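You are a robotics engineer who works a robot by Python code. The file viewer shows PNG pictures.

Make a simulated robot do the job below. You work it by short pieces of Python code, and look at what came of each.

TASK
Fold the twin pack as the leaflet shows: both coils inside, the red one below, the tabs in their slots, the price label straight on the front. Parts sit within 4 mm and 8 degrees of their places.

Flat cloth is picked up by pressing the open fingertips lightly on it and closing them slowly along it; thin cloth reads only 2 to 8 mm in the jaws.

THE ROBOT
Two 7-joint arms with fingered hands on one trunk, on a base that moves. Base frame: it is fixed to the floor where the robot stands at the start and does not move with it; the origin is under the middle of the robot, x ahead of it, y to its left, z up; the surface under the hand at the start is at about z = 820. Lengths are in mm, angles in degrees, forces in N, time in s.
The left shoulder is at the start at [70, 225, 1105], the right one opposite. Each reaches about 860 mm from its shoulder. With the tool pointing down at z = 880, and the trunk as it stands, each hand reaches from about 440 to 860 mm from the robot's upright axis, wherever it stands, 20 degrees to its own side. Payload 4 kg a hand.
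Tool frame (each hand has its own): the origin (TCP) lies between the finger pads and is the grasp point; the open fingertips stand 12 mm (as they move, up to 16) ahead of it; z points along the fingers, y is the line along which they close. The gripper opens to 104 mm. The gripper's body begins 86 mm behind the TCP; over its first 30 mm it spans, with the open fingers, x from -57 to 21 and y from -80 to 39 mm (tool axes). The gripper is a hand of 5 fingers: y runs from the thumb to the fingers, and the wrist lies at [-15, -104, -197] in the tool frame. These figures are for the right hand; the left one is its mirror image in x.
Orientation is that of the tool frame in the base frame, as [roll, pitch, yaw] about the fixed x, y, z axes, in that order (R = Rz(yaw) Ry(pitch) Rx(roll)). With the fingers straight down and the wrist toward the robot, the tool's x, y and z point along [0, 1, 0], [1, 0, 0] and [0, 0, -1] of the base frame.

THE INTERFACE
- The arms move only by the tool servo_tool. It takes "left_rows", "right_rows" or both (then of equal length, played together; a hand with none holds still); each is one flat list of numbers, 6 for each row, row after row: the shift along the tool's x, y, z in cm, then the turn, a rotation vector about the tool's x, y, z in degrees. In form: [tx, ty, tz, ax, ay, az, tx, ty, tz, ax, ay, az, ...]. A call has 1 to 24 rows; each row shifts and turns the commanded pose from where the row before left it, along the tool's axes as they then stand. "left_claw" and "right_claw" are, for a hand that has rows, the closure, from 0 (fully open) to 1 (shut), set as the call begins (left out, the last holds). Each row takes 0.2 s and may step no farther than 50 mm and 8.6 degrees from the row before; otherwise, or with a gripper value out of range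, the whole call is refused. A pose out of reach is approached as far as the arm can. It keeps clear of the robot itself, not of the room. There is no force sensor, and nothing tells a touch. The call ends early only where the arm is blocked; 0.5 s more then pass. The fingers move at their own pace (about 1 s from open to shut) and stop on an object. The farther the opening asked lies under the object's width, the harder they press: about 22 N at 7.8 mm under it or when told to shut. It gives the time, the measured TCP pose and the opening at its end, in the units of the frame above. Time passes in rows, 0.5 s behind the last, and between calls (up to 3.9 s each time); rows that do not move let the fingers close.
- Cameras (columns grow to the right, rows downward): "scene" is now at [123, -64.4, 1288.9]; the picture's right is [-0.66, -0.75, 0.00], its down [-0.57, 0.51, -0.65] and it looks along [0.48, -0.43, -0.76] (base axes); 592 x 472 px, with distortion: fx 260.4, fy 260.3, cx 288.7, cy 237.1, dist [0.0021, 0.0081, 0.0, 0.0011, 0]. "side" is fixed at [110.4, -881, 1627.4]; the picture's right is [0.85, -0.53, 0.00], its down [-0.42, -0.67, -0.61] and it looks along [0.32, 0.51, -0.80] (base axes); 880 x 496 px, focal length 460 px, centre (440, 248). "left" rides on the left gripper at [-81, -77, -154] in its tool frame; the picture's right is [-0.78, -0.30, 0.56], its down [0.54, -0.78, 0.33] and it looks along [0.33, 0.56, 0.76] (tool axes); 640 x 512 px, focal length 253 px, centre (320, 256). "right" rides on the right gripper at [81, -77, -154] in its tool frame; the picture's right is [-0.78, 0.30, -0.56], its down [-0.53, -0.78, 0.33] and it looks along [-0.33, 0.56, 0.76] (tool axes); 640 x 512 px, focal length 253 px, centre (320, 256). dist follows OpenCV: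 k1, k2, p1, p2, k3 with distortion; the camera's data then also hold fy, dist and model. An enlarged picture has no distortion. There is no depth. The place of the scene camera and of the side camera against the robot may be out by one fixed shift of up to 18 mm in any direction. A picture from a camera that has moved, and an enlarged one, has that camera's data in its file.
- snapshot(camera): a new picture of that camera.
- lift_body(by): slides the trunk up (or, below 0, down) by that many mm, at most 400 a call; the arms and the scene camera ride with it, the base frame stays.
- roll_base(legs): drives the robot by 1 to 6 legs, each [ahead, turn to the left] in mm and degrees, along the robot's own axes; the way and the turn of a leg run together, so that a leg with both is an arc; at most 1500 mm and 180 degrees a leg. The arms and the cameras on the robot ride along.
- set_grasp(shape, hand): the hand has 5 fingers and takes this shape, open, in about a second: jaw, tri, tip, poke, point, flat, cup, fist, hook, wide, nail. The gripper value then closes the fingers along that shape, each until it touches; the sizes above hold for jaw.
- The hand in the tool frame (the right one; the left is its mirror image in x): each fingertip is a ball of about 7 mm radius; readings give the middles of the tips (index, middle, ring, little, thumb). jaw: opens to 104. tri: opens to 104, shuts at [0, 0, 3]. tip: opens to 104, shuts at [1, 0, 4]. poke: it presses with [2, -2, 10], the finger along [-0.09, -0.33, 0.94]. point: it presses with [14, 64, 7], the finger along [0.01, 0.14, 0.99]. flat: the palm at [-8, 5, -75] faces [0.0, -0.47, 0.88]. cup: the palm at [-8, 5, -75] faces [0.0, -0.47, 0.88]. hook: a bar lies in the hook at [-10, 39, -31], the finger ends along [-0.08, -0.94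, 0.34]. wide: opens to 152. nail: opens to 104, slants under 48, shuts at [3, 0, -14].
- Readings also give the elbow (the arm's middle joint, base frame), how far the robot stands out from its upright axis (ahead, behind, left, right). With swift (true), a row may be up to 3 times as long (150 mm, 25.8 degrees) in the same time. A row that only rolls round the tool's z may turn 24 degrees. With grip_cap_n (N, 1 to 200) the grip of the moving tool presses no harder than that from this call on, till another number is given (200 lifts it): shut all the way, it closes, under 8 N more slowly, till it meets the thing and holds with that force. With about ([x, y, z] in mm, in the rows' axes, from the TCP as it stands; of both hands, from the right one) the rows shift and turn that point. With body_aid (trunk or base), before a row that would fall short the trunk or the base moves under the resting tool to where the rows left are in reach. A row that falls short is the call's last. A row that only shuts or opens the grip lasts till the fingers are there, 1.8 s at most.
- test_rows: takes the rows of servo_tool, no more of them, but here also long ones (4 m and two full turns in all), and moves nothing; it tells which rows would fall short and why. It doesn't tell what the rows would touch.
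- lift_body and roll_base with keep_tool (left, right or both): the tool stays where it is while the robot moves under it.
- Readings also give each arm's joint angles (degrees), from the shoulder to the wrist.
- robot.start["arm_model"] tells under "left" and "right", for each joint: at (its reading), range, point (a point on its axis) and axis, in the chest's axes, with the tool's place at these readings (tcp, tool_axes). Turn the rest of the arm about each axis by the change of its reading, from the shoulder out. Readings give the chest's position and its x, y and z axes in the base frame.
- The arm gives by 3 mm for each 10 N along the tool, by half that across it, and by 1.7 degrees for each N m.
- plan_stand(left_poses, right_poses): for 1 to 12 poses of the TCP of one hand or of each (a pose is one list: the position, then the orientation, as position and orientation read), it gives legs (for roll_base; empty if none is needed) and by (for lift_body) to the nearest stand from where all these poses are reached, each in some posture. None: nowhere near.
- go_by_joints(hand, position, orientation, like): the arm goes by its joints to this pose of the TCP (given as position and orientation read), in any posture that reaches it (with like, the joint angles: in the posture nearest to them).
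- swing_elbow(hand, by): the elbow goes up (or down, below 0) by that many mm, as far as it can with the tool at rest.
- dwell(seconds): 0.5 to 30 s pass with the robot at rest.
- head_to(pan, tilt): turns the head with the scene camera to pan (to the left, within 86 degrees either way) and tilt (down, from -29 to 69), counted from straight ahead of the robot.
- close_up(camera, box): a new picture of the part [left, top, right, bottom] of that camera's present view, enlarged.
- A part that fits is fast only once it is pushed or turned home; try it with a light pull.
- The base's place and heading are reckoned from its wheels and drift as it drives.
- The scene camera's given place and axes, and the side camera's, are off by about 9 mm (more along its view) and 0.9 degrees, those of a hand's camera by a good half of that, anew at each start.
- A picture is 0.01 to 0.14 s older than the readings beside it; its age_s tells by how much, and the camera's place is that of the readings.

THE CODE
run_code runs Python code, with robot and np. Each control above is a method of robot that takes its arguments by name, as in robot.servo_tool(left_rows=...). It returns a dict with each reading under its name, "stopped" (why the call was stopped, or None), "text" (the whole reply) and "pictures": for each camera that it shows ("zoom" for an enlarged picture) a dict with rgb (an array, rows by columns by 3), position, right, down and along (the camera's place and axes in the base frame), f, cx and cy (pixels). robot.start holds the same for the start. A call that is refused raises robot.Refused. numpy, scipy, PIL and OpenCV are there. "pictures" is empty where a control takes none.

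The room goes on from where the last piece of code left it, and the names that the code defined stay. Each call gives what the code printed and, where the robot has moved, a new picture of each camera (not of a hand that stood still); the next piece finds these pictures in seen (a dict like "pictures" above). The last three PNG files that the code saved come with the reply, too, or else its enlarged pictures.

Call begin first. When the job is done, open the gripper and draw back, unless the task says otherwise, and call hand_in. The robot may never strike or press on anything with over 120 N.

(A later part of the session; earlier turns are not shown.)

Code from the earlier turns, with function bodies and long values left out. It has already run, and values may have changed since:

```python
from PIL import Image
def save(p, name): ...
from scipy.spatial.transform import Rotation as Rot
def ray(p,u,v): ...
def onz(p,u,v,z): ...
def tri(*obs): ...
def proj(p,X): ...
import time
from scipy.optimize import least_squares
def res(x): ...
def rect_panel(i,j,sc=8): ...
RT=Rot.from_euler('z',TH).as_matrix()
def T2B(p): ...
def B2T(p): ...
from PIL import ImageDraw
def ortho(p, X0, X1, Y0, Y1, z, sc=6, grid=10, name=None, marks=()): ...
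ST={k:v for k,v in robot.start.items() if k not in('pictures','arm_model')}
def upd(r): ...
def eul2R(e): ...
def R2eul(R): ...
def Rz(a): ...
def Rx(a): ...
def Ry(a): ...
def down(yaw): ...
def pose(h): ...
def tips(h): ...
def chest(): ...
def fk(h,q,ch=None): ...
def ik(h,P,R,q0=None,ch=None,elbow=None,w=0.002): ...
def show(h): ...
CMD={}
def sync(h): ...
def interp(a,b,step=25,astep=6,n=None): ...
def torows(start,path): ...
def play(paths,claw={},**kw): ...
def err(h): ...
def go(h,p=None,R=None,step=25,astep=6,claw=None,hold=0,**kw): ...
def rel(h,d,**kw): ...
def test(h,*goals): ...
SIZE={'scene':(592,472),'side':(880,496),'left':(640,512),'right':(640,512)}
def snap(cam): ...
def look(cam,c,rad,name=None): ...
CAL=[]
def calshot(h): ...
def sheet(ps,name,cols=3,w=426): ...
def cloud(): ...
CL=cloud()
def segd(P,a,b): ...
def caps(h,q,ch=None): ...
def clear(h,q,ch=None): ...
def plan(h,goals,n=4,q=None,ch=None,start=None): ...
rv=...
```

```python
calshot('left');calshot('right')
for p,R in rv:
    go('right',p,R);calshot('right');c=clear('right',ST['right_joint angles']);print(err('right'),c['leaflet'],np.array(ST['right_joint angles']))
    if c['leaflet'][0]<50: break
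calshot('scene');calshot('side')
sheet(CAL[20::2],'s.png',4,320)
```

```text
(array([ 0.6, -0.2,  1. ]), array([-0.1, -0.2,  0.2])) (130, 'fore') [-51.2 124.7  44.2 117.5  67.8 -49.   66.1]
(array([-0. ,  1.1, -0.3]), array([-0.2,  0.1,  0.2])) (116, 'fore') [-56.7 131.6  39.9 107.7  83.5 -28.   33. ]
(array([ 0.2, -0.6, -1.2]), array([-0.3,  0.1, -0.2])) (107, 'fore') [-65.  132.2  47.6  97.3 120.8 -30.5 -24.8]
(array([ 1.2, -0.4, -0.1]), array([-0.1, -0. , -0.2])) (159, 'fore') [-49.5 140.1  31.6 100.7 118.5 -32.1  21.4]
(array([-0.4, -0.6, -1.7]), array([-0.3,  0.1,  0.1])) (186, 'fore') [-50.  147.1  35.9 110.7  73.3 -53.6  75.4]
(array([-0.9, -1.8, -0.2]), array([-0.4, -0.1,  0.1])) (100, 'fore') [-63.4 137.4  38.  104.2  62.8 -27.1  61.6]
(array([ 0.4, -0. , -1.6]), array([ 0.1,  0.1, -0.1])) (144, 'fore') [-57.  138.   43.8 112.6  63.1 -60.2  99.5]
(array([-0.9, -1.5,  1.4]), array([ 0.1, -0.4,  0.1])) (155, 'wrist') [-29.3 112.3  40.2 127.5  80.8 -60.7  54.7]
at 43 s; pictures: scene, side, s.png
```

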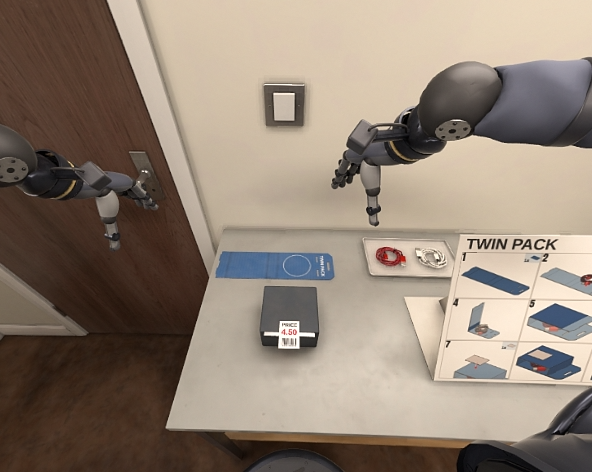

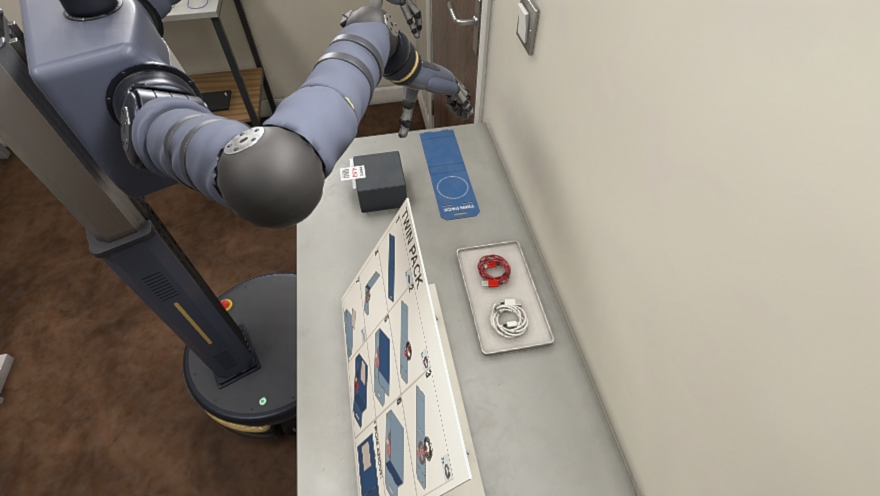

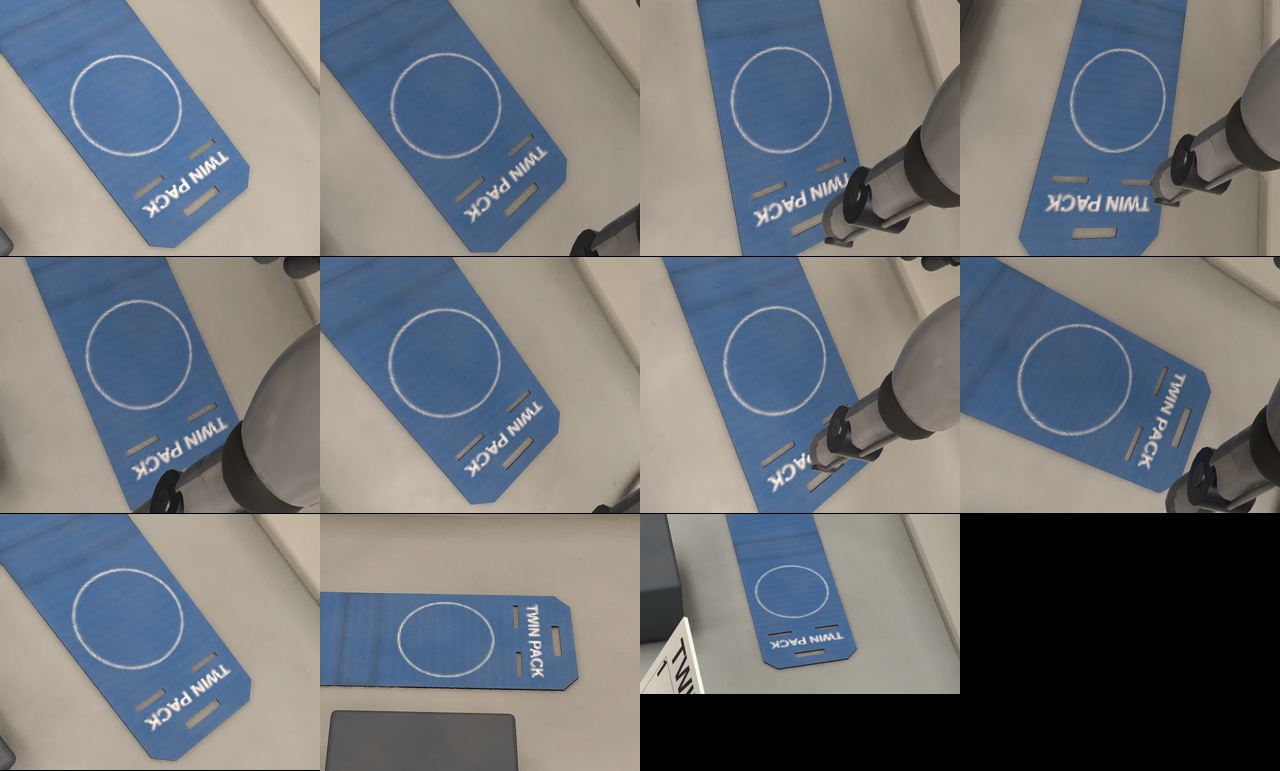

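```python
from scipy.ndimage import map_coordinates, gaussian_filter1d
COR={c:np.zeros(6) for c in SIZE}
def cor(p,x=None,extra=None):
    x=COR[p['cam']] if x is None else x
    if extra is not None: x=x+extra
    A=np.c_[p['right'],p['down'],p['along']];U,_,V=np.linalg.svd(A);A=U@V
    q=dict(p);q['position']=np.array(p['position'])+A@x[:3];A=A@Rot.from_rotvec(np.radians(x[3:])).as_matrix()
    q['right'],q['down'],q['along']=A.T;return q
def projT(p,P):
    d=np.asarray(P,float)@RT.T-p['position'];z=d@p['along']
    return np.stack([p['cx']+p['f']*(d@p['right'])/z,p['cy']+p.get('fy',p['f'])*(d@p['down'])/z],-1)
def backT(p,uv,z):
    uv=np.asarray(uv,float)
    d=((uv[...,0:1]-p['cx'])/p['f'])*p['right']+((uv[...,1:2]-p['cy'])/p.get('fy',p['f']))*p['down']+p['along']
    return (p['position']+d*((z-p['position'][2])/d[...,2:3]))@RT
DIM=dict(w=47.5,e=101.5,c=12.,t=220.,r=38.,s=57.,sw=2.,tab=3.5)
def feats(D,back_only=False):
    F=[]
    w,e,c,t=D['w'],D['e'],D['c'],D['t']
    for b in np.arange(-85,50 if back_only else 216,5.):
        F.append((w,b,1,0,0));F.append((-w,b,-1,0,0))
    for a in np.arange(-32,33,3.): F.append((a,-e,0,-1,0))
    k=np.sqrt(.5)
    for f in(.25,.4,.6,.75):
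        for sg in(1,-1): F.append((sg*(w-c*f),-e+c*(1-f),sg*k,-k,0))
    if not back_only:
        for a in(-45,-42,-39,-8,-4,0,4,8,39,42,45): F.append((a,t,0,1,0))
        for a in(-32,-27,-22,-17,17,22,27,32): F.append((a,t+D['tab'],0,1,0))
        for an in np.arange(0,6.28,.1): F.append((D['r']*np.cos(an),D['r']*np.sin(an),np.cos(an),np.sin(an),1))
    for a in(-32,-27,-22,-17,17,22,27,32):
        F.append((a,-D['s']+D['sw'],0,-1,2));F.append((a,-D['s']-D['sw'],0,1,2))
    return np.array(F)
def detect(p,bp,F,rng):
    R2=Rz(bp[2])[:2,:2];c=F[:,:2]@R2.T+bp[:2];n=F[:,2:4]@R2.T
    ts=np.arange(-rng-1.5,rng+1.51,.1)
    P=c[:,None,:]+ts[None,:,None]*n[:,None,:];P=np.concatenate([P,np.full(P.shape[:2]+(1,),bp[3])],-1)
    uv=projT(p,P);im=p['rgb'].astype(float);H,W=im.shape[:2]
    ok=((uv[...,0]>2)&(uv[...,0]<W-3)&(uv[...,1]>2)&(uv[...,1]<H-3)).all(1)
    g=lambda a:map_coordinates(a,[uv[...,1],uv[...,0]],order=1)
    bl=g(im[...,2]-im[...,0]);rd=g(im[...,0])
    out=[]
    for i in np.where(ok)[0]:
        if F[i,4]==1:
            s=gaussian_filter1d(rd[i],6);j=15+np.argmax(s[15:-15])
            if s[j]-max(s[j-15],s[j+15])<20 or bl[i,j-15]<15: continue
        else:
            if F[i,4]==2 and rng>2: continue
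            s=-gaussian_filter1d(bl[i],3,order=1);j=15+np.argmax(s[15:-15])
            if bl[i,j-12]<35 or bl[i,j+12]>10: continue
        out.append((i,*uv[i,j]))
    return np.array(out).reshape(-1,3)
BP=np.array([609,7.,0,821.5])
cams=list(SIZE);dk=list(DIM)
nv=len(CAL)//2;EX=np.zeros((nv,6))
def calib(rng,free_dims=True):
    global BP,EX
    F=feats(DIM);OB=[detect(cor(p,None,EX[i//2]),BP,F,rng) for i,p in enumerate(CAL)]
    def f(x):
        bp=x[:4];D=dict(zip(dk,x[4:12]));C=x[12:36].reshape(4,6);E=x[36:].reshape(nv,6);F=feats(D);R2=Rz(bp[2])[:2,:2];r=[]
        for i,(p,o) in enumerate(zip(CAL,OB)):
            if not len(o): continue
            q=cor(p,C[cams.index(p['cam'])],E[i//2]);P=(backT(q,o[:,1:],bp[3])[:,:2]-bp[:2])@R2;k=o[:,0].astype(int)
            d=((P-F[k,:2])*F[k,2:4]).sum(1)/0.4
            r.append(d/np.sqrt(1+np.abs(d)))
        r+=[(C/[5,5,5,.5,.5,.5]).ravel(),(E/[.6,.6,.6,.12,.12,.12]).ravel(),(x[4:12]-np.array([47.5,101.5,12,220,38,57,2,3.5]))/(5 if free_dims else .01),[(bp[3]-821.5)/5]]
        return np.concatenate(r)
    x0=np.r_[BP,[DIM[k] for k in dk],np.concatenate([COR[c] for c in cams]),EX.ravel()]
    s=least_squares(f,x0,max_nfev=12);x=s.x
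    BP=x[:4];DIM.update(zip(dk,x[4:12]));EX=x[36:].reshape(nv,6)
    for i,c in enumerate(cams): COR[c]=x[12+6*i:18+6*i]
    sd=np.sqrt(np.diag(np.linalg.inv(s.jac.T@s.jac)))
    print('n',sum(map(len,OB)),'rms',np.sqrt(np.mean(s.fun**2)),'BP',np.round(BP,2).tolist(),sd[:4]);return sd
t0=time.time()
calib(8,False);calib(3);sd=calib(1.5)
print({k:round(v,2) for k,v in DIM.items()});print({k:np.round(v,2).tolist() for k,v in COR.items()});print(sd[12:36].reshape(4,6));print(np.round(EX,2).tolist());print(time.time()-t0)
```

```text
n 6846 rms 0.7143452455204023 BP [610.62, 6.88, -0.31, 820.03] [0.5 0.5 0.1 1.2]
n 7341 rms 0.3118213784782031 BP [607.63, 7.47, -0.11, 821.85] [0.5 0.5 0.1 1.2]
n 7981 rms 0.3088047130743281 BP [607.6, 7.54, -0.1, 821.71] [0.5 0.5 0.1 1.2]
{'w': np.float64(46.97), 'e': np.float64(101.59), 'c': np.float64(12.01), 't': np.float64(218.67), 'r': np.float64(37.33), 's': np.float64(56.95), 'sw': np.float64(1.85), 'tab': np.float64(3.09)}
{'scene': [1.06, 2.09, 4.45, -0.19, -0.07, -0.04], 'side': [1.15, -0.1, 7.31, 0.31, 0.02, 0.1], 'left': [2.53, -0.93, -2.47, -0.39, 0.04, 0.05], 'right': [0.12, 1.73, 12.46, 0.24, 0.17, 0.7]}
[[1.7 1.3 1.3 0.1 0.2 0.1]
 [2.  1.4 2.1 0.1 0.1 0.2]
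 [0.8 0.6 0.9 0.1 0.1 0.1]
 [0.8 0.6 0.9 0.1 0.1 0.1]]
[[-0.06, -0.13, 0.11, 0.04, -0.04, -0.08], [-0.12, 0.21, -0.28, -0.01, -0.04, -0.03], [-0.12, 0.26, 0.22, -0.06, -0.02, 0.08], [0.64, -0.65, 0.51, 0.04, 0.05, 0.01], [-0.03, 0.07, -0.93, -0.02, -0.08, -0.05], [0.45, -0.12, 0.35, 0.01, 0.06, -0.08], [0.33, -0.03, 0.25, 0.06, 0.04, 0.02], [-0.9, 0.34, 0.03, -0.04, -0.08, 0.05], [-0.48, -0.06, 0.08, 0.0, 0.02, 0.07], [0.32, 0.09, -0.36, -0.04, 0.09, 0.01], [-0.36, -0.21, 0.12, 0.07, -0.04, 0.07], [-0.26, 0.18, 0.27, -0.04, 0.02, -0.1], [0.34, 0.19, 0.27, -0.05, 0.13, -0.02], [-0.21, -0.52, 0.43, -0.08, 0.02, -0.13], [-0.17, 0.59, -1.0, -0.1, 0.02, -0.06], [-0.02, -0.25, 0.13, 0.1, -0.13, 0.15], [0.56, 0.22, 0.63, 0.04, 0.11, -0.02], [0.76, -0.06, -0.55, 0.05, 0.03, 0.1], [-0.66, -0.11, -0.11, 0.01, -0.15, 0.05], [0.02, 0.03, 0.06, -0.01, -0.0, -0.0], [0.02, -0.0, 0.11, 0.02, 0.0, 0.01]]
94.79483842849731
at 43 s; pictures: none, as the robot has not moved
```

```python
import pickle
pickle.dump(dict(COR=COR,DIM=DIM,BP=BP),open('cal.pkl','wb'))
prof=[]
for i in (1,17,21,23,25):
    p=cor(CAL[i],None,EX[i//2]);bs=np.arange(40,218,.1);aa=np.arange(-40,41,2.)
    P=np.stack(np.broadcast_arrays(aa[:,None],bs[None,:]),-1)@Rz(BP[2])[:2,:2].T+BP[:2];P=np.concatenate([P,np.full(P.shape[:2]+(1,),BP[3])],-1)
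    uv=projT(p,P);prof.append(np.median(map_coordinates(p['rgb'][...,2].astype(float),[uv[...,1],uv[...,0]],order=1),0))
im=Image.new('RGB',(1424,400),'white');dr=ImageDraw.Draw(im)
for b in range(40,220,5):
    dr.line([((b-40)*8,0),((b-40)*8,400)],fill=(220,220,220));dr.text(((b-40)*8,0),str(b),fill='black')
for k,(pr,c) in enumerate(zip(prof,['red','green','blue','black','orange'])):
    dr.line([((b-40)*8,60+60*k-(v-np.median(pr))*3) for b,v in zip(bs,pr)],fill=c)
im.save('prof.png')
ortho(cor(CAL[17],None,EX[8]),550,670,-100,250,821.7,sc=4,name='o1.png')
p=look('left',[607,215,821],45,'o2.png')
```

```text
at 43 s; pictures: prof.png, o1.png, o2.png
```

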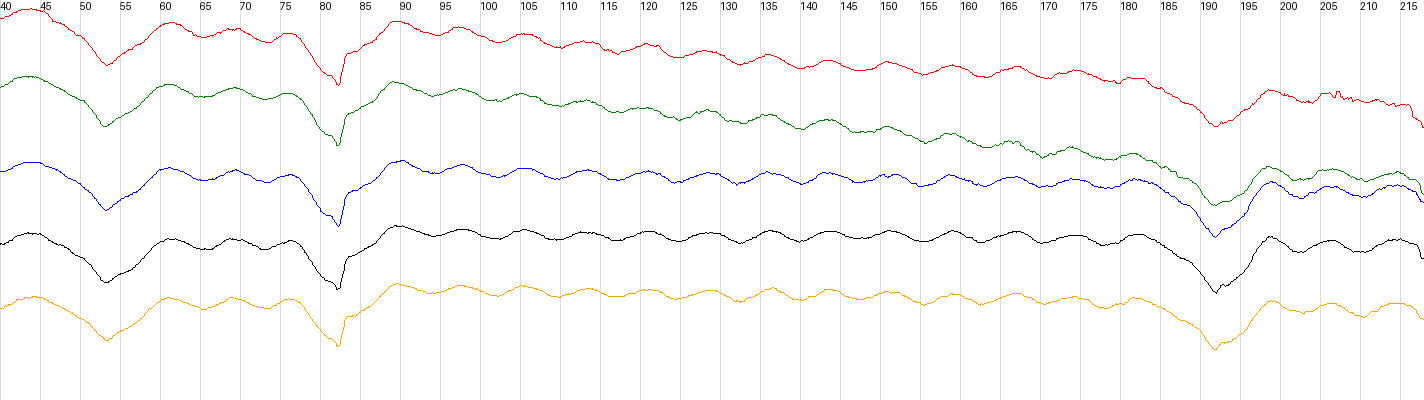

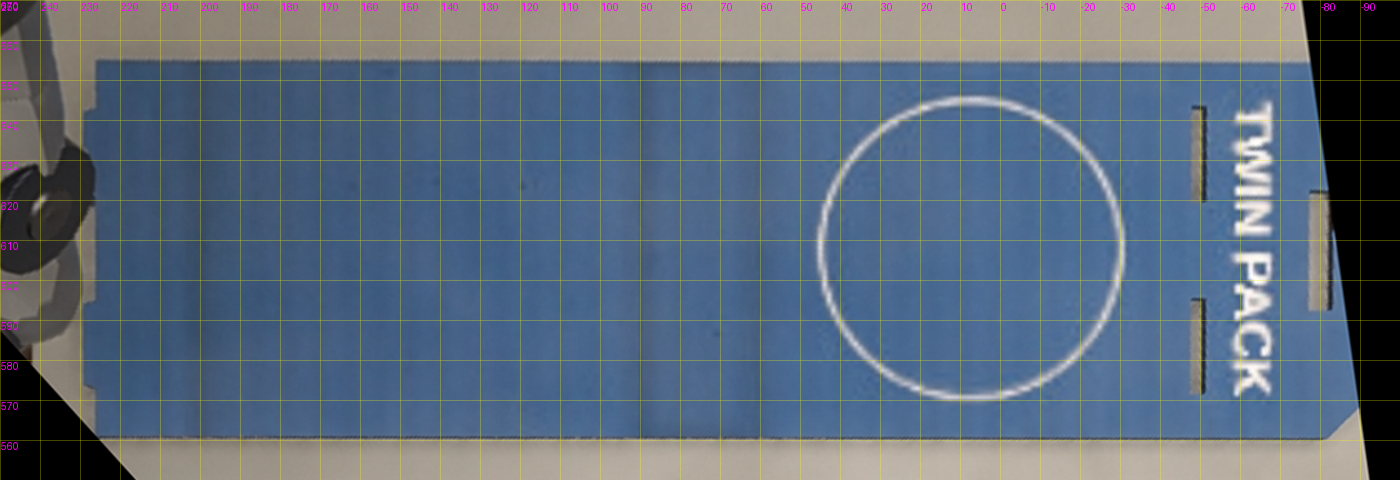

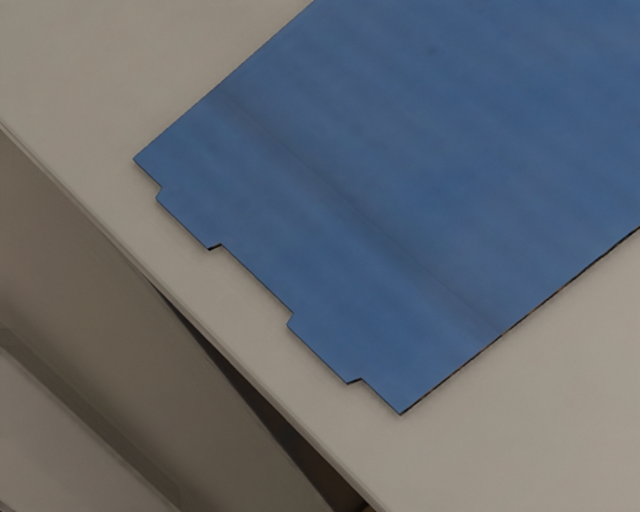

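```python
go('right',[500,-120,1220],down(15))
go('left',[600,200,980],down(-10))
go('left',[607.6,150,870],down(0),claw=0.5,hold=2);show('left');print(np.array(ST['left_fingertips']));print(tips('left'),err('left'))
a=look('scene',[607,150,840],90);b=look('right',[607,150,840],90);c=look('side',[607,150,840],90)
def mark(p,pts,r=7,col=(0,255,0)):
    q=cor(p);im=Image.fromarray(p['rgb']).copy();dr=ImageDraw.Draw(im)
    for P in pts:
        u,v=projT(q,P);rr=max(2,r*q['f']/((T2B(P)-q['position'])@q['along']));dr.ellipse([u-rr,v-rr,u+rr,v+rr],outline=col)
    return im
d=look('left',[607,150,860],70)
sheet([mark(x,tips('left')) for x in(a,b,c,d)],'s.png',2,640)
```

```text
left p [607.5 150.6 871.8] y [1.0, -0.003, 0.002] z [0.002, 0.002, -1.0] w 52.1 elb [ 272.5  368.2 1111. ] q [ 74.    7.1 -90.1  72.4  45.6 -58.8  54.8]
[[ -6.   32.8   3.9]
 [  9.8  33.1   3.6]
 [ 26.8  33.2  -0.1]
 [ 42.3  35.7 -12.3]
 [  0.3 -34.3   3.1]]
[[640.2 144.5 867.9]
 [640.6 160.3 868.3]
 [640.8 177.2 872. ]
 [643.3 192.7 884.2]
 [573.2 151.  868.6]] (array([-0.1,  0.6,  1.8]), array([ 0.1, -0.1, -0.2]))
at 49 s; pictures: scene, right, left, side, s.png
```

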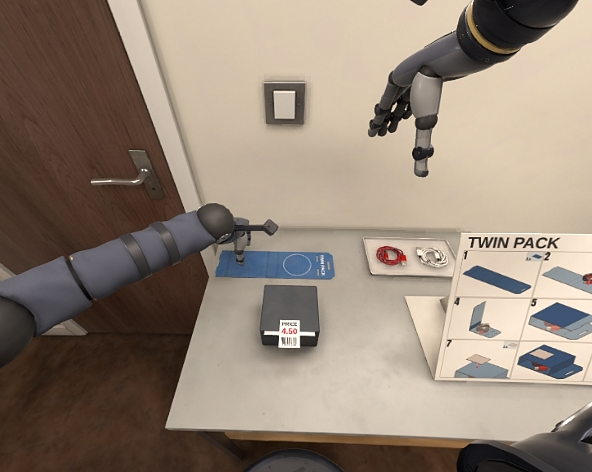

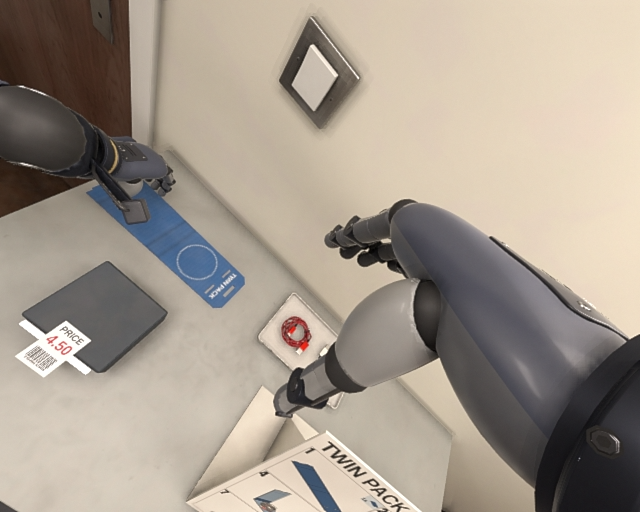

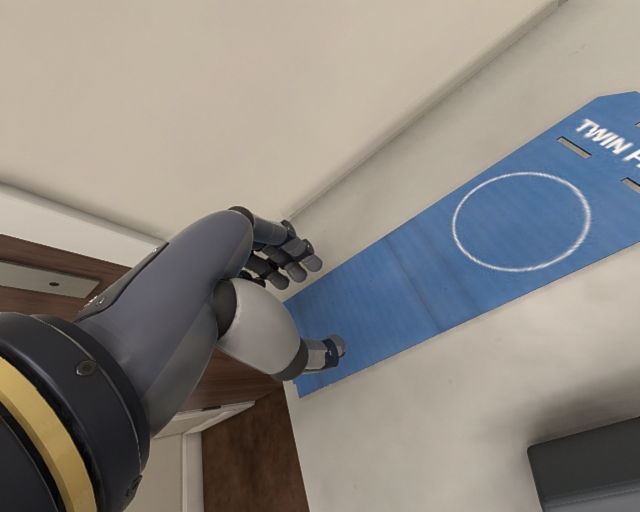

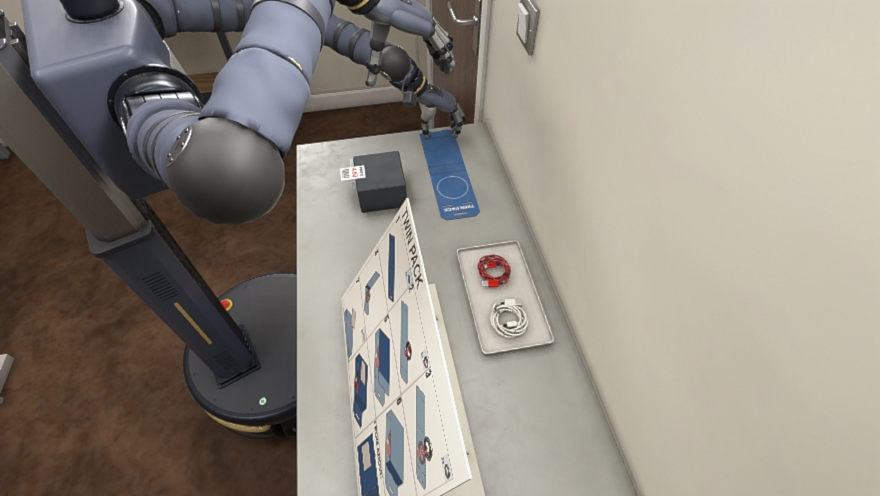

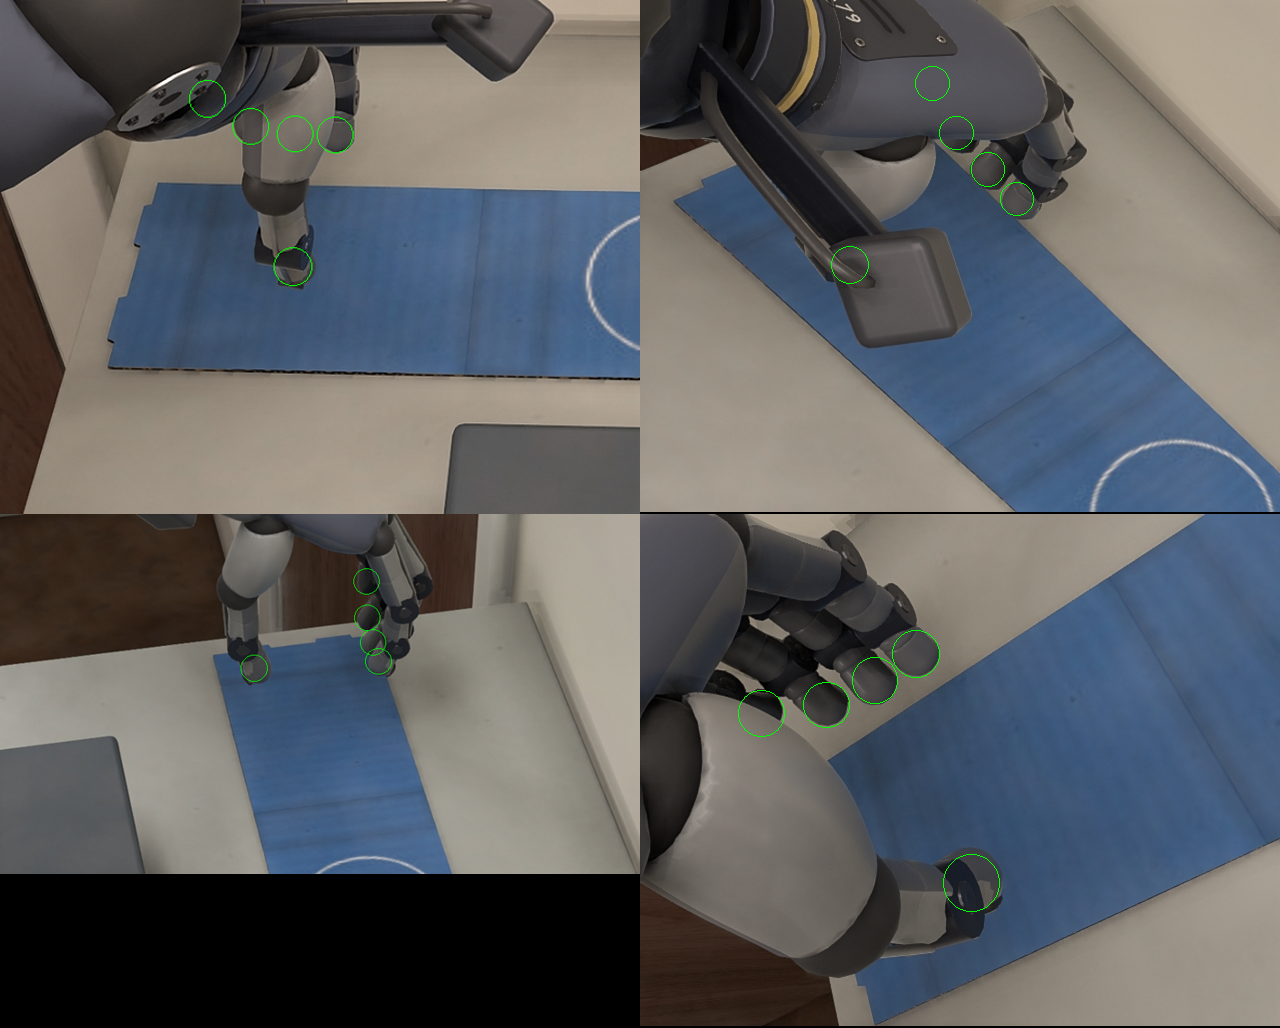

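```python
go('left',[607.6,150,840],step=8)
for z in (838,836,835,834,833,832,831,830):
    go('left',[607.6,150,z],step=3)
    e=err('left');print(z,e[0],e[1],np.array(ST['left_fingertips'])[[0,1,4]].ravel(),ST['left_gripper_width'])
    if e[0][2]>3: break
```

```text
838 [ 1.3 -0.1  0.9] [ 0.1 -0.  -0.2] [ -6.   32.8   3.9   9.8  33.1   3.6   0.3 -34.3   3.1] 52.0
836 [0.8 0.3 0.8] [ 0.1  0.1 -0.2] [ -6.   32.8   3.9   9.8  33.1   3.6   0.3 -34.3   3.1] 52.0
835 [ 1.1  1.5 -0.7] [ 0.1 -0.  -0.2] [ -6.   32.8   3.9   9.8  33.1   3.6   0.3 -34.3   3.1] 52.0
834 [1.2 1.4 0.3] [ 0.1 -0.1 -0.2] [ -6.   32.8   3.9   9.8  33.1   3.6   0.3 -34.3   3.1] 52.0
833 [2.2 0.6 0.6] [ 0.1 -0.1 -0.3] [ -6.   32.8   3.9   9.8  33.1   3.6   0.3 -34.3   3.1] 51.5
832 [2.2 0.5 1.5] [ 0.1 -0.2 -0.3] [ -6.   32.8   3.9   9.8  33.1   3.6   0.3 -34.3   3.1] 51.8
831 [1.8 0.3 2.4] [-0.  -0.3 -0.3] [ -6.   32.8   3.9   9.8  33.1   3.6   0.3 -34.3   3.1] 52.1
830 [2.  0.3 3.3] [-0.  -0.3 -0.3] [ -6.   32.8   3.9   9.8  33.1   3.6   0.3 -34.3   3.1] 52.1
at 54 s; pictures: scene, left, side
```

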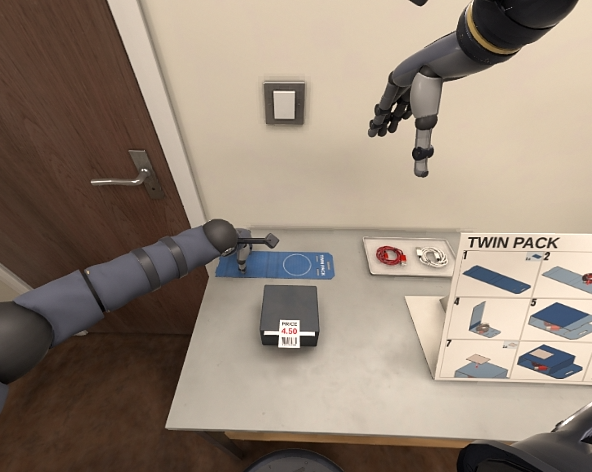

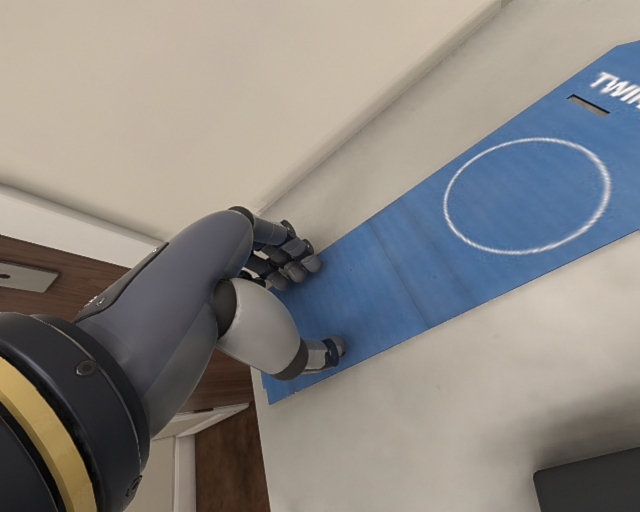

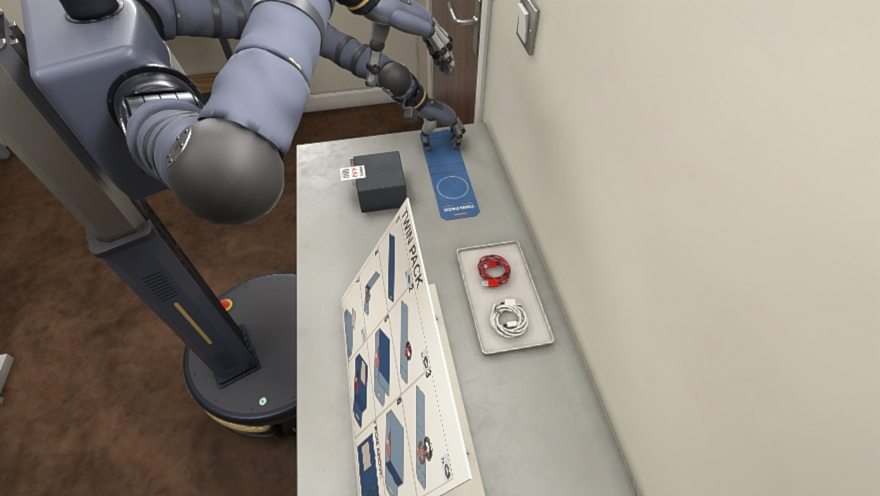

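```python
def fitblank(ps,bp0,back_only=False,rngs=(8,3,1.5),fixz=True,verbose=True):
    bp=np.array(bp0,float);F=feats(DIM,back_only)
    for rng in rngs:
        Q=[cor(p) for p in ps];OB=[detect(q,bp,F,rng) for q in Q]
        def f(x):
            R2=Rz(x[2])[:2,:2];r=[]
            for q,o in zip(Q,OB):
                if not len(o): continue
                P=(backT(q,o[:,1:],x[3])[:,:2]-x[:2])@R2;k=o[:,0].astype(int)
                d=((P-F[k,:2])*F[k,2:4]).sum(1)/0.4;r.append(d/np.sqrt(1+np.abs(d)))
            return np.concatenate(r+[[(x[3]-bp0[3])*(100 if fixz else .1)]])
        s=least_squares(f,bp);bp=s.x
    if verbose: print('blank',np.round(bp,2).tolist(),'n',[len(o) for o in OB],'rms',round(float(np.sqrt(np.mean(s.fun**2))),2))
    return bp
go('left',[607.6,150,831.3]);go('left',[607.6,162,831.3],step=2);print(err('left'))
ps=[look('scene',[607,20,822],130),look('side',[607,20,822],130),look('left',[607,0,822],100)]
for p in ps: b=fitblank([p],BP+[0,10,0,0])
```

```text
(array([ 0.1, -2. ,  2.2]), array([-0. , -0.2, -0.4]))
blank [607.02, 13.63, 0.07, 821.71] n [203] rms 0.31
blank [606.54, 13.3, 0.01, 821.71] n [221] rms 0.32
blank [605.9, 13.61, -0.04, 821.71] n [162] rms 0.31
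at 56 s; pictures: scene, left, side, 181_zoom.png, 183_zoom.png, 185_zoom.png
```

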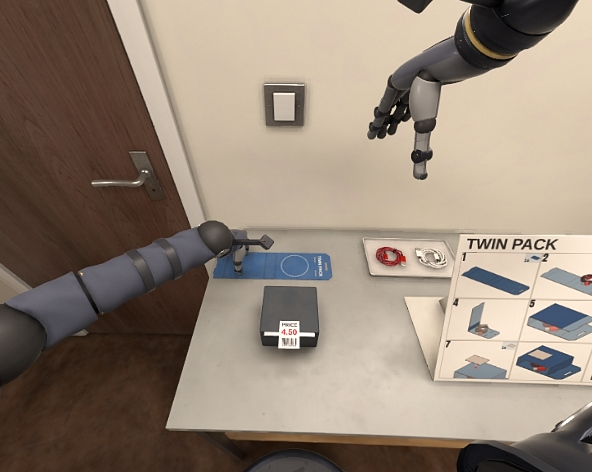

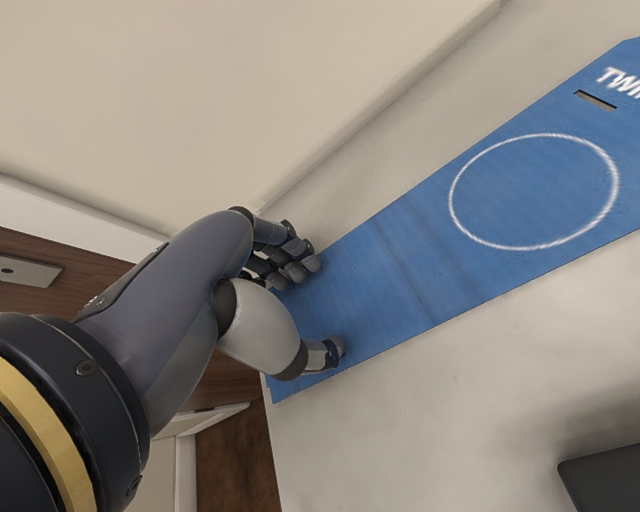

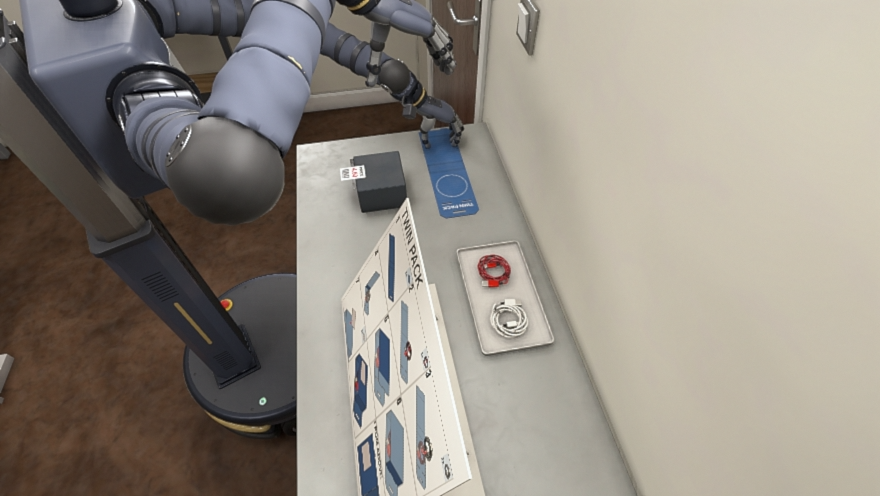

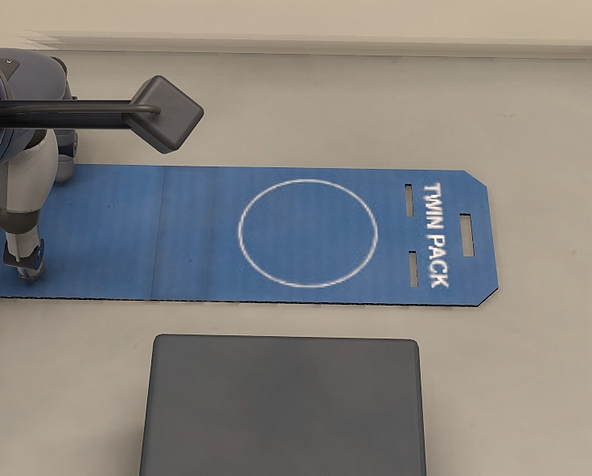

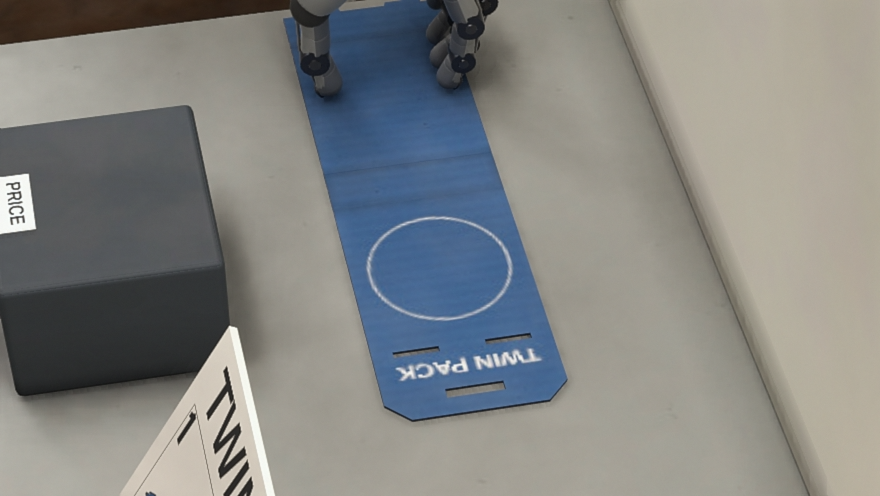

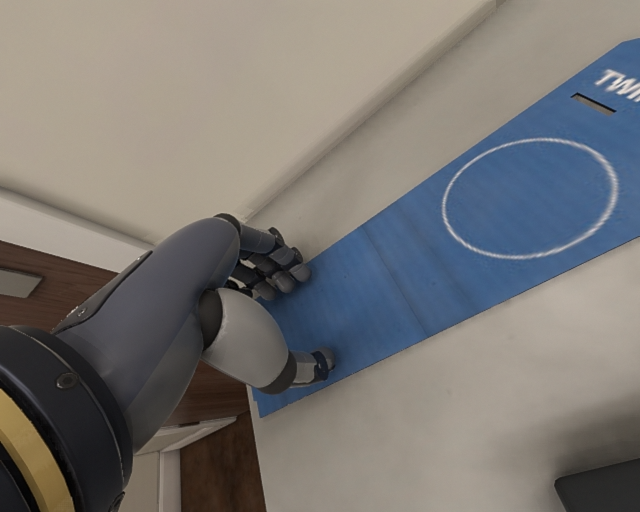

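```python
b=BP+[-1,6,0,0]
for k in range(5):
    d=min(14,49.5-b[1])
    if d<1.5: break
    rel('left',[0,d,0],step=2.5);print(err('left'))
    b=fitblank([look('side',[607,b[1]+10,822],130)],b+[0,d*.8,0,0])
rel('left',[0,0,12],step=3);rel('left',[0,0,70])
ps=[look('scene',[607,120,822],170),look('side',[607,120,822],170)]
B1=fitblank(ps,b);sheet(ps,'s.png',2,700)
```

```text
(array([-0.8, -1.3,  1.7]), array([ 0.1, -0.3, -0.4]))
blank [604.72, 23.39, -0.68, 821.71] n [216] rms 0.29
(array([ 0.6, -3. ,  3. ]), array([ 0. ,  0.1, -0.4]))
blank [605.67, 28.42, -0.49, 821.71] n [225] rms 0.3
(array([ 0.5, -2. ,  2. ]), array([-0. , -0. , -0.4]))
blank [607.22, 37.36, -0.16, 821.71] n [219] rms 0.3
(array([ 0.4, -1.4,  2.4]), array([-0. , -0.2, -0.3]))
blank [607.3, 43.36, -0.27, 821.71] n [226] rms 0.31
(array([ 0.4, -0.2,  3.1]), array([ 0.2, -0.1, -0.3]))
blank [607.09, 47.71, -0.26, 821.71] n [227] rms 0.31
blank [607.25, 48.09, -0.26, 821.72] n [242, 248] rms 0.5
at 65 s; pictures: scene, left, side, s.png
```

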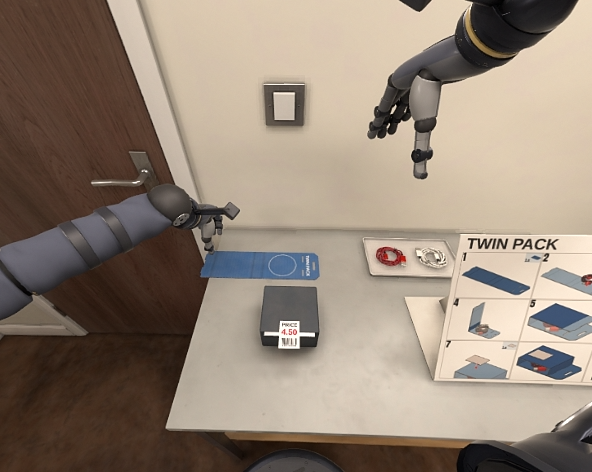

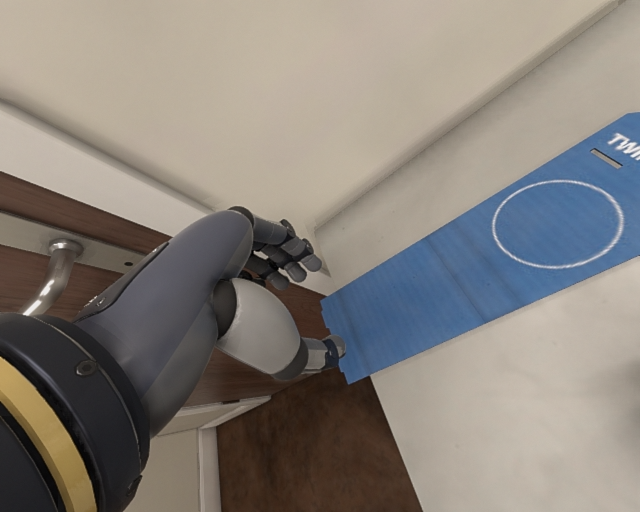

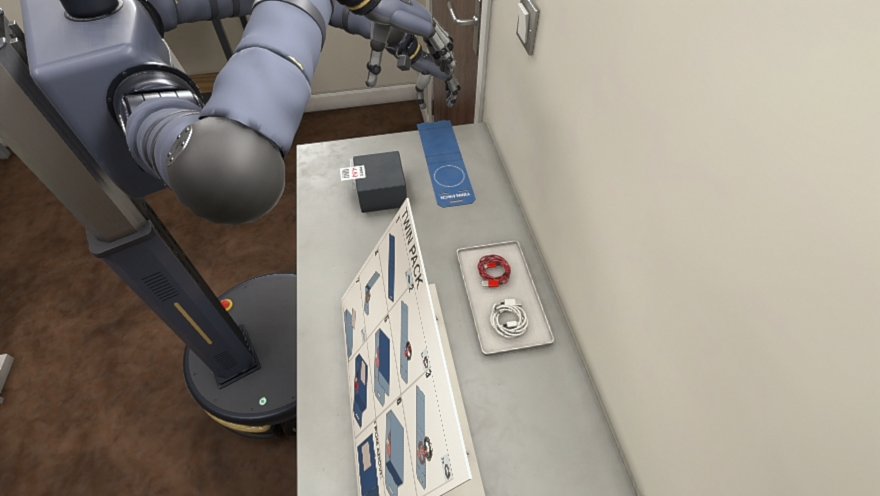

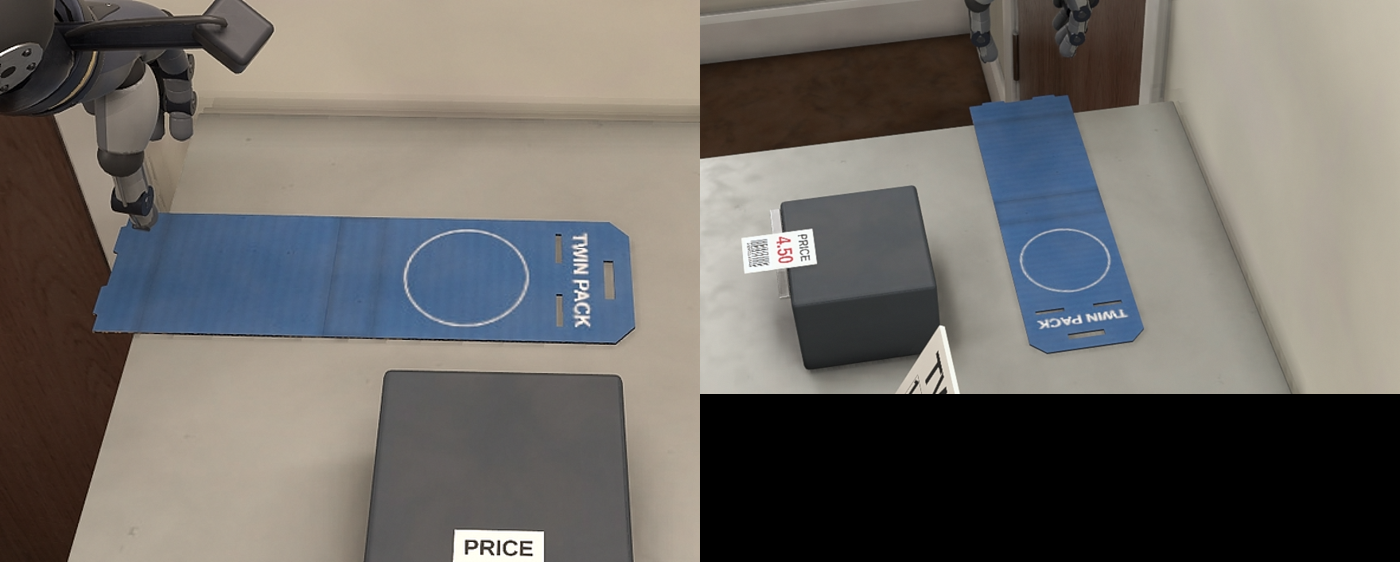

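```python
CL['stand']=np.array([[x,y,824] for x in np.linspace(330,520,8) for y in np.linspace(-270,-690,16)])
for hd,zc in [(-55,1205),(-62,1205),(-62,1160),(-70,1205)]:
    ch=(np.array([0,0,zc]),Rz(hd+21.2));print(hd,zc)
    st=(np.array([590,-140,1000.]),down(-40))
    q,e,pts=ik('left',*st,[75,10,-85,72,45,-60,30],ch)
    plan('left',[([640,-258,832],down(-25)),([640,-258,930],down(-25)),([607,48,930],down(-66)),([607,48,832],down(-66)),([638,-384,930],down(-40)),([638,-384,832],down(-40))],n=2,q=q,ch=ch,start=st)
```

```text
-55 1205
[ 66.  26. -82.  74.  36. -63.  67.] e 0.0 elb [ 486.   99. 1082.] {'leaflet': (25, 'cam'), 'disp': (112, 'fore'), 'table': (62, 'palm'), 'wall': (79, 'palm'), 'stand': (123, 'wrist')}
[ 74.  29. -78.  81.  43. -73.  64.] e 0.0 elb [ 501.  106. 1125.] {'leaflet': (27, 'cam'), 'disp': (147, 'fore'), 'table': (111, 'palm'), 'wall': (79, 'palm'), 'stand': (159, 'palm')}
[ 65.  86. -78. 109.  91. -42. -12.] e 0.0 elb [ 401.  397. 1190.] {'leaflet': (133, 'cam'), 'disp': (143, 'palm'), 'table': (160, 'palm'), 'wall': (91, 'palm'), 'stand': (248, 'palm')}
[ 57.  80. -84. 102.  87. -29. -14.] e 0.0 elb [ 417.  378. 1164.] {'leaflet': (324, 'cam'), 'disp': (61, 'cam'), 'table': (63, 'palm'), 'wall': (106, 'palm'), 'stand': (311, 'palm')}
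[ 78.   7. -80.  49.  52. -59.  41.] e 0.0 elb [ 465.  -13. 1140.] {'leaflet': (22, 'cam'), 'disp': (130, 'wrist'), 'table': (111, 'palm'), 'wall': (78, 'palm'), 'stand': (178, 'palm')}
[ 70.   2. -82.  37.  49. -47.  39.] e 0.0 elb [ 439.  -31. 1096.] {'leaflet': (25, 'fore'), 'disp': (140, 'upper'), 'table': (62, 'palm'), 'wall': (78, 'palm'), 'stand': (119, 'wrist')}
-62 1205
[ 65.  37. -82.  82.  36. -64.  72.] e 0.0 elb [ 509.  101. 1091.] {'leaflet': (25, 'cam'), 'disp': (117, 'fore'), 'table': (62, 'palm'), 'wall': (79, 'palm'), 'stand': (123, 'wrist')}
[ 73.  40. -79.  89.  43. -74.  68.] e 0.0 elb [ 522.  109. 1132.] {'leaflet': (27, 'cam'), 'disp': (153, 'fore'), 'table': (111, 'palm'), 'wall': (79, 'palm'), 'stand': (159, 'palm')}
[ 70.  97. -87. 113.  95. -38. -14.] e 0.0 elb [ 400.  388. 1214.] {'leaflet': (133, 'cam'), 'disp': (143, 'palm'), 'table': (160, 'palm'), 'wall': (91, 'palm'), 'stand': (248, 'palm')}
[ 62.  90. -95. 106.  91. -22. -16.] e 0.0 elb [ 427.  365. 1195.] {'leaflet': (324, 'cam'), 'disp': (61, 'cam'), 'table': (63, 'palm'), 'wall': (106, 'palm'), 'stand': (311, 'palm')}
[ 79.  21. -85.  61.  53. -60.  49.] e 0.0 elb [ 500.   -3. 1149.] {'leaflet': (22, 'cam'), 'disp': (130, 'wrist'), 'table': (111, 'palm'), 'wall': (78, 'palm'), 'stand': (178, 'palm')}
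[ 71.  17. -87.  52.  49. -50.  50.] e 0.0 elb [ 481.  -16. 1103.] {'leaflet': (26, 'cam'), 'disp': (144, 'fore'), 'table': (62, 'palm'), 'wall': (78, 'palm'), 'stand': (119, 'wrist')}
-62 1160
[ 69.  39. -81.  86.  39. -69.  70.] e 0.0 elb [ 516.  106. 1066.] {'leaflet': (25, 'cam'), 'disp': (107, 'fore'), 'table': (62, 'palm'), 'wall': (79, 'palm'), 'stand': (123, 'wrist')}
[ 77.  41. -77.  90.  47. -78.  66.] e 0.0 elb [ 526.  109. 1106.] {'leaflet': (27, 'cam'), 'disp': (134, 'upper'), 'table': (111, 'palm'), 'wall': (79, 'palm'), 'stand': (159, 'palm')}
[ 76.  99. -84. 114.  97. -46. -13.] e 0.0 elb [ 392.  394. 1170.] {'leaflet': (133, 'cam'), 'disp': (143, 'palm'), 'table': (160, 'palm'), 'wall': (91, 'palm'), 'stand': (248, 'palm')}
[ 68.  94. -94. 110.  92. -29. -15.] e 0.0 elb [ 413.  378. 1160.] {'leaflet': (324, 'cam'), 'disp': (61, 'cam'), 'table': (63, 'palm'), 'wall': (106, 'palm'), 'stand': (311, 'palm')}
[ 85.  22. -86.  63.  58. -63.  49.] e 0.0 elb [ 504.   -1. 1132.] {'leaflet': (22, 'cam'), 'disp': (130, 'wrist'), 'table': (111, 'palm'), 'wall': (78, 'palm'), 'stand': (178, 'palm')}
[ 76.  19. -89.  57.  53. -54.  51.] e 0.0 elb [ 493.   -9. 1085.] {'leaflet': (26, 'cam'), 'disp': (129, 'upper'), 'table': (62, 'palm'), 'wall': (78, 'palm'), 'stand': (119, 'wrist')}
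-70 1205
[ 65.  50. -85.  90.  36. -64.  78.] e 0.0 elb [ 532.   99. 1110.] {'leaflet': (25, 'cam'), 'disp': (127, 'fore'), 'table': (62, 'palm'), 'wall': (79, 'palm'), 'stand': (123, 'wrist')}
[ 73.  54. -81.  97.  45. -74.  73.] e 0.0 elb [ 541.  110. 1147.] {'leaflet': (27, 'cam'), 'disp': (162, 'fore'), 'table': (111, 'palm'), 'wall': (79, 'palm'), 'stand': (159, 'palm')}
[ 81. 111. -98. 116.  97. -37. -19.] e 0.0 elb [ 388.  378. 1218.] {'leaflet': (133, 'cam'), 'disp': (143, 'palm'), 'table': (160, 'palm'), 'wall': (91, 'palm'), 'stand': (248, 'palm')}
[  76.  102. -112.  109.   97.  -19.  -22.] e 0.0 elb [ 426.  351. 1210.] {'leaflet': (324, 'cam'), 'disp': (61, 'cam'), 'table': (63, 'palm'), 'wall': (106, 'palm'), 'stand': (311, 'palm')}
[ 84.  35. -95.  73.  57. -58.  58.] e 0.0 elb [ 530.   -1. 1176.] {'leaflet': (22, 'cam'), 'disp': (130, 'wrist'), 'table': (111, 'palm'), 'wall': (78, 'palm'), 'stand': (178, 'palm')}
[ 75.  31. -97.  65.  51. -49.  62.] e 0.0 elb [ 517.  -15. 1129.] {'leaflet': (26, 'cam'), 'disp': (165, 'fore'), 'table': (62, 'palm'), 'wall': (78, 'palm'), 'stand': (119, 'wrist')}
at 65 s; pictures: none, as the robot has not moved
```

```python
go('left',[560,260,1000],down(0));go('left',[380,460,1020],down(20));show('left');show('right')
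r=upd(robot.roll_base(legs=[[0,-62]]));sync('left');sync('right');show('left');show('right');print(ST['robot x, y, heading'])
upd(robot.head_to(pan=35,tilt=42))
print(clear('left',ST['left_joint angles']),clear('right',ST['right_joint angles']))
```

```text
left p [ 380.1  459.1 1020.1] y [0.941, 0.339, 0.003] z [0.003, 0.003, -1.0] w 52.2 elb [  -3.8  566.5 1194.3] q [ 82.   70.3 -78.8 119.9  60.9 -70.1  52. ]
right p [ 498.7 -121.9 1220.6] y [0.965, 0.264, -0.003] z [-0.003, -0.001, -1.0] w 103.8 elb [ 300.5 -447.4 1342.9] q [-14.1 112.7  49.1 124.8  97.3 -81.4  56.5]
left p [ 579.2 -143.8 1020.1] y [0.713, -0.701, 0.003] z [0.004, -0.001, -1.0] w 52.2 elb [ 506.1  250.1 1194.1] q [ 82.   70.3 -78.7 119.9  60.9 -70.2  51.9]
right p [ 106.7 -501.9 1220.3] y [0.649, -0.76, -0.002] z [-0.001, 0.001, -1.0] w 103.8 elb [-273.9 -462.1 1341.6] q [-14.1 113.   49.  124.7  97.2 -81.5  57. ]
[2.9, 3.8, -64.4]
{'leaflet': (115, 'cam'), 'disp': (217, 'palm'), 'table': (251, 'palm'), 'wall': (136, 'palm'), 'stand': (286, 'palm')} {'leaflet': (394, 'palm'), 'disp': (534, 'upper'), 'table': (452, 'upper'), 'wall': (619, 'cam'), 'stand': (500, 'palm')}
at 74 s; pictures: scene, right, left, side
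```

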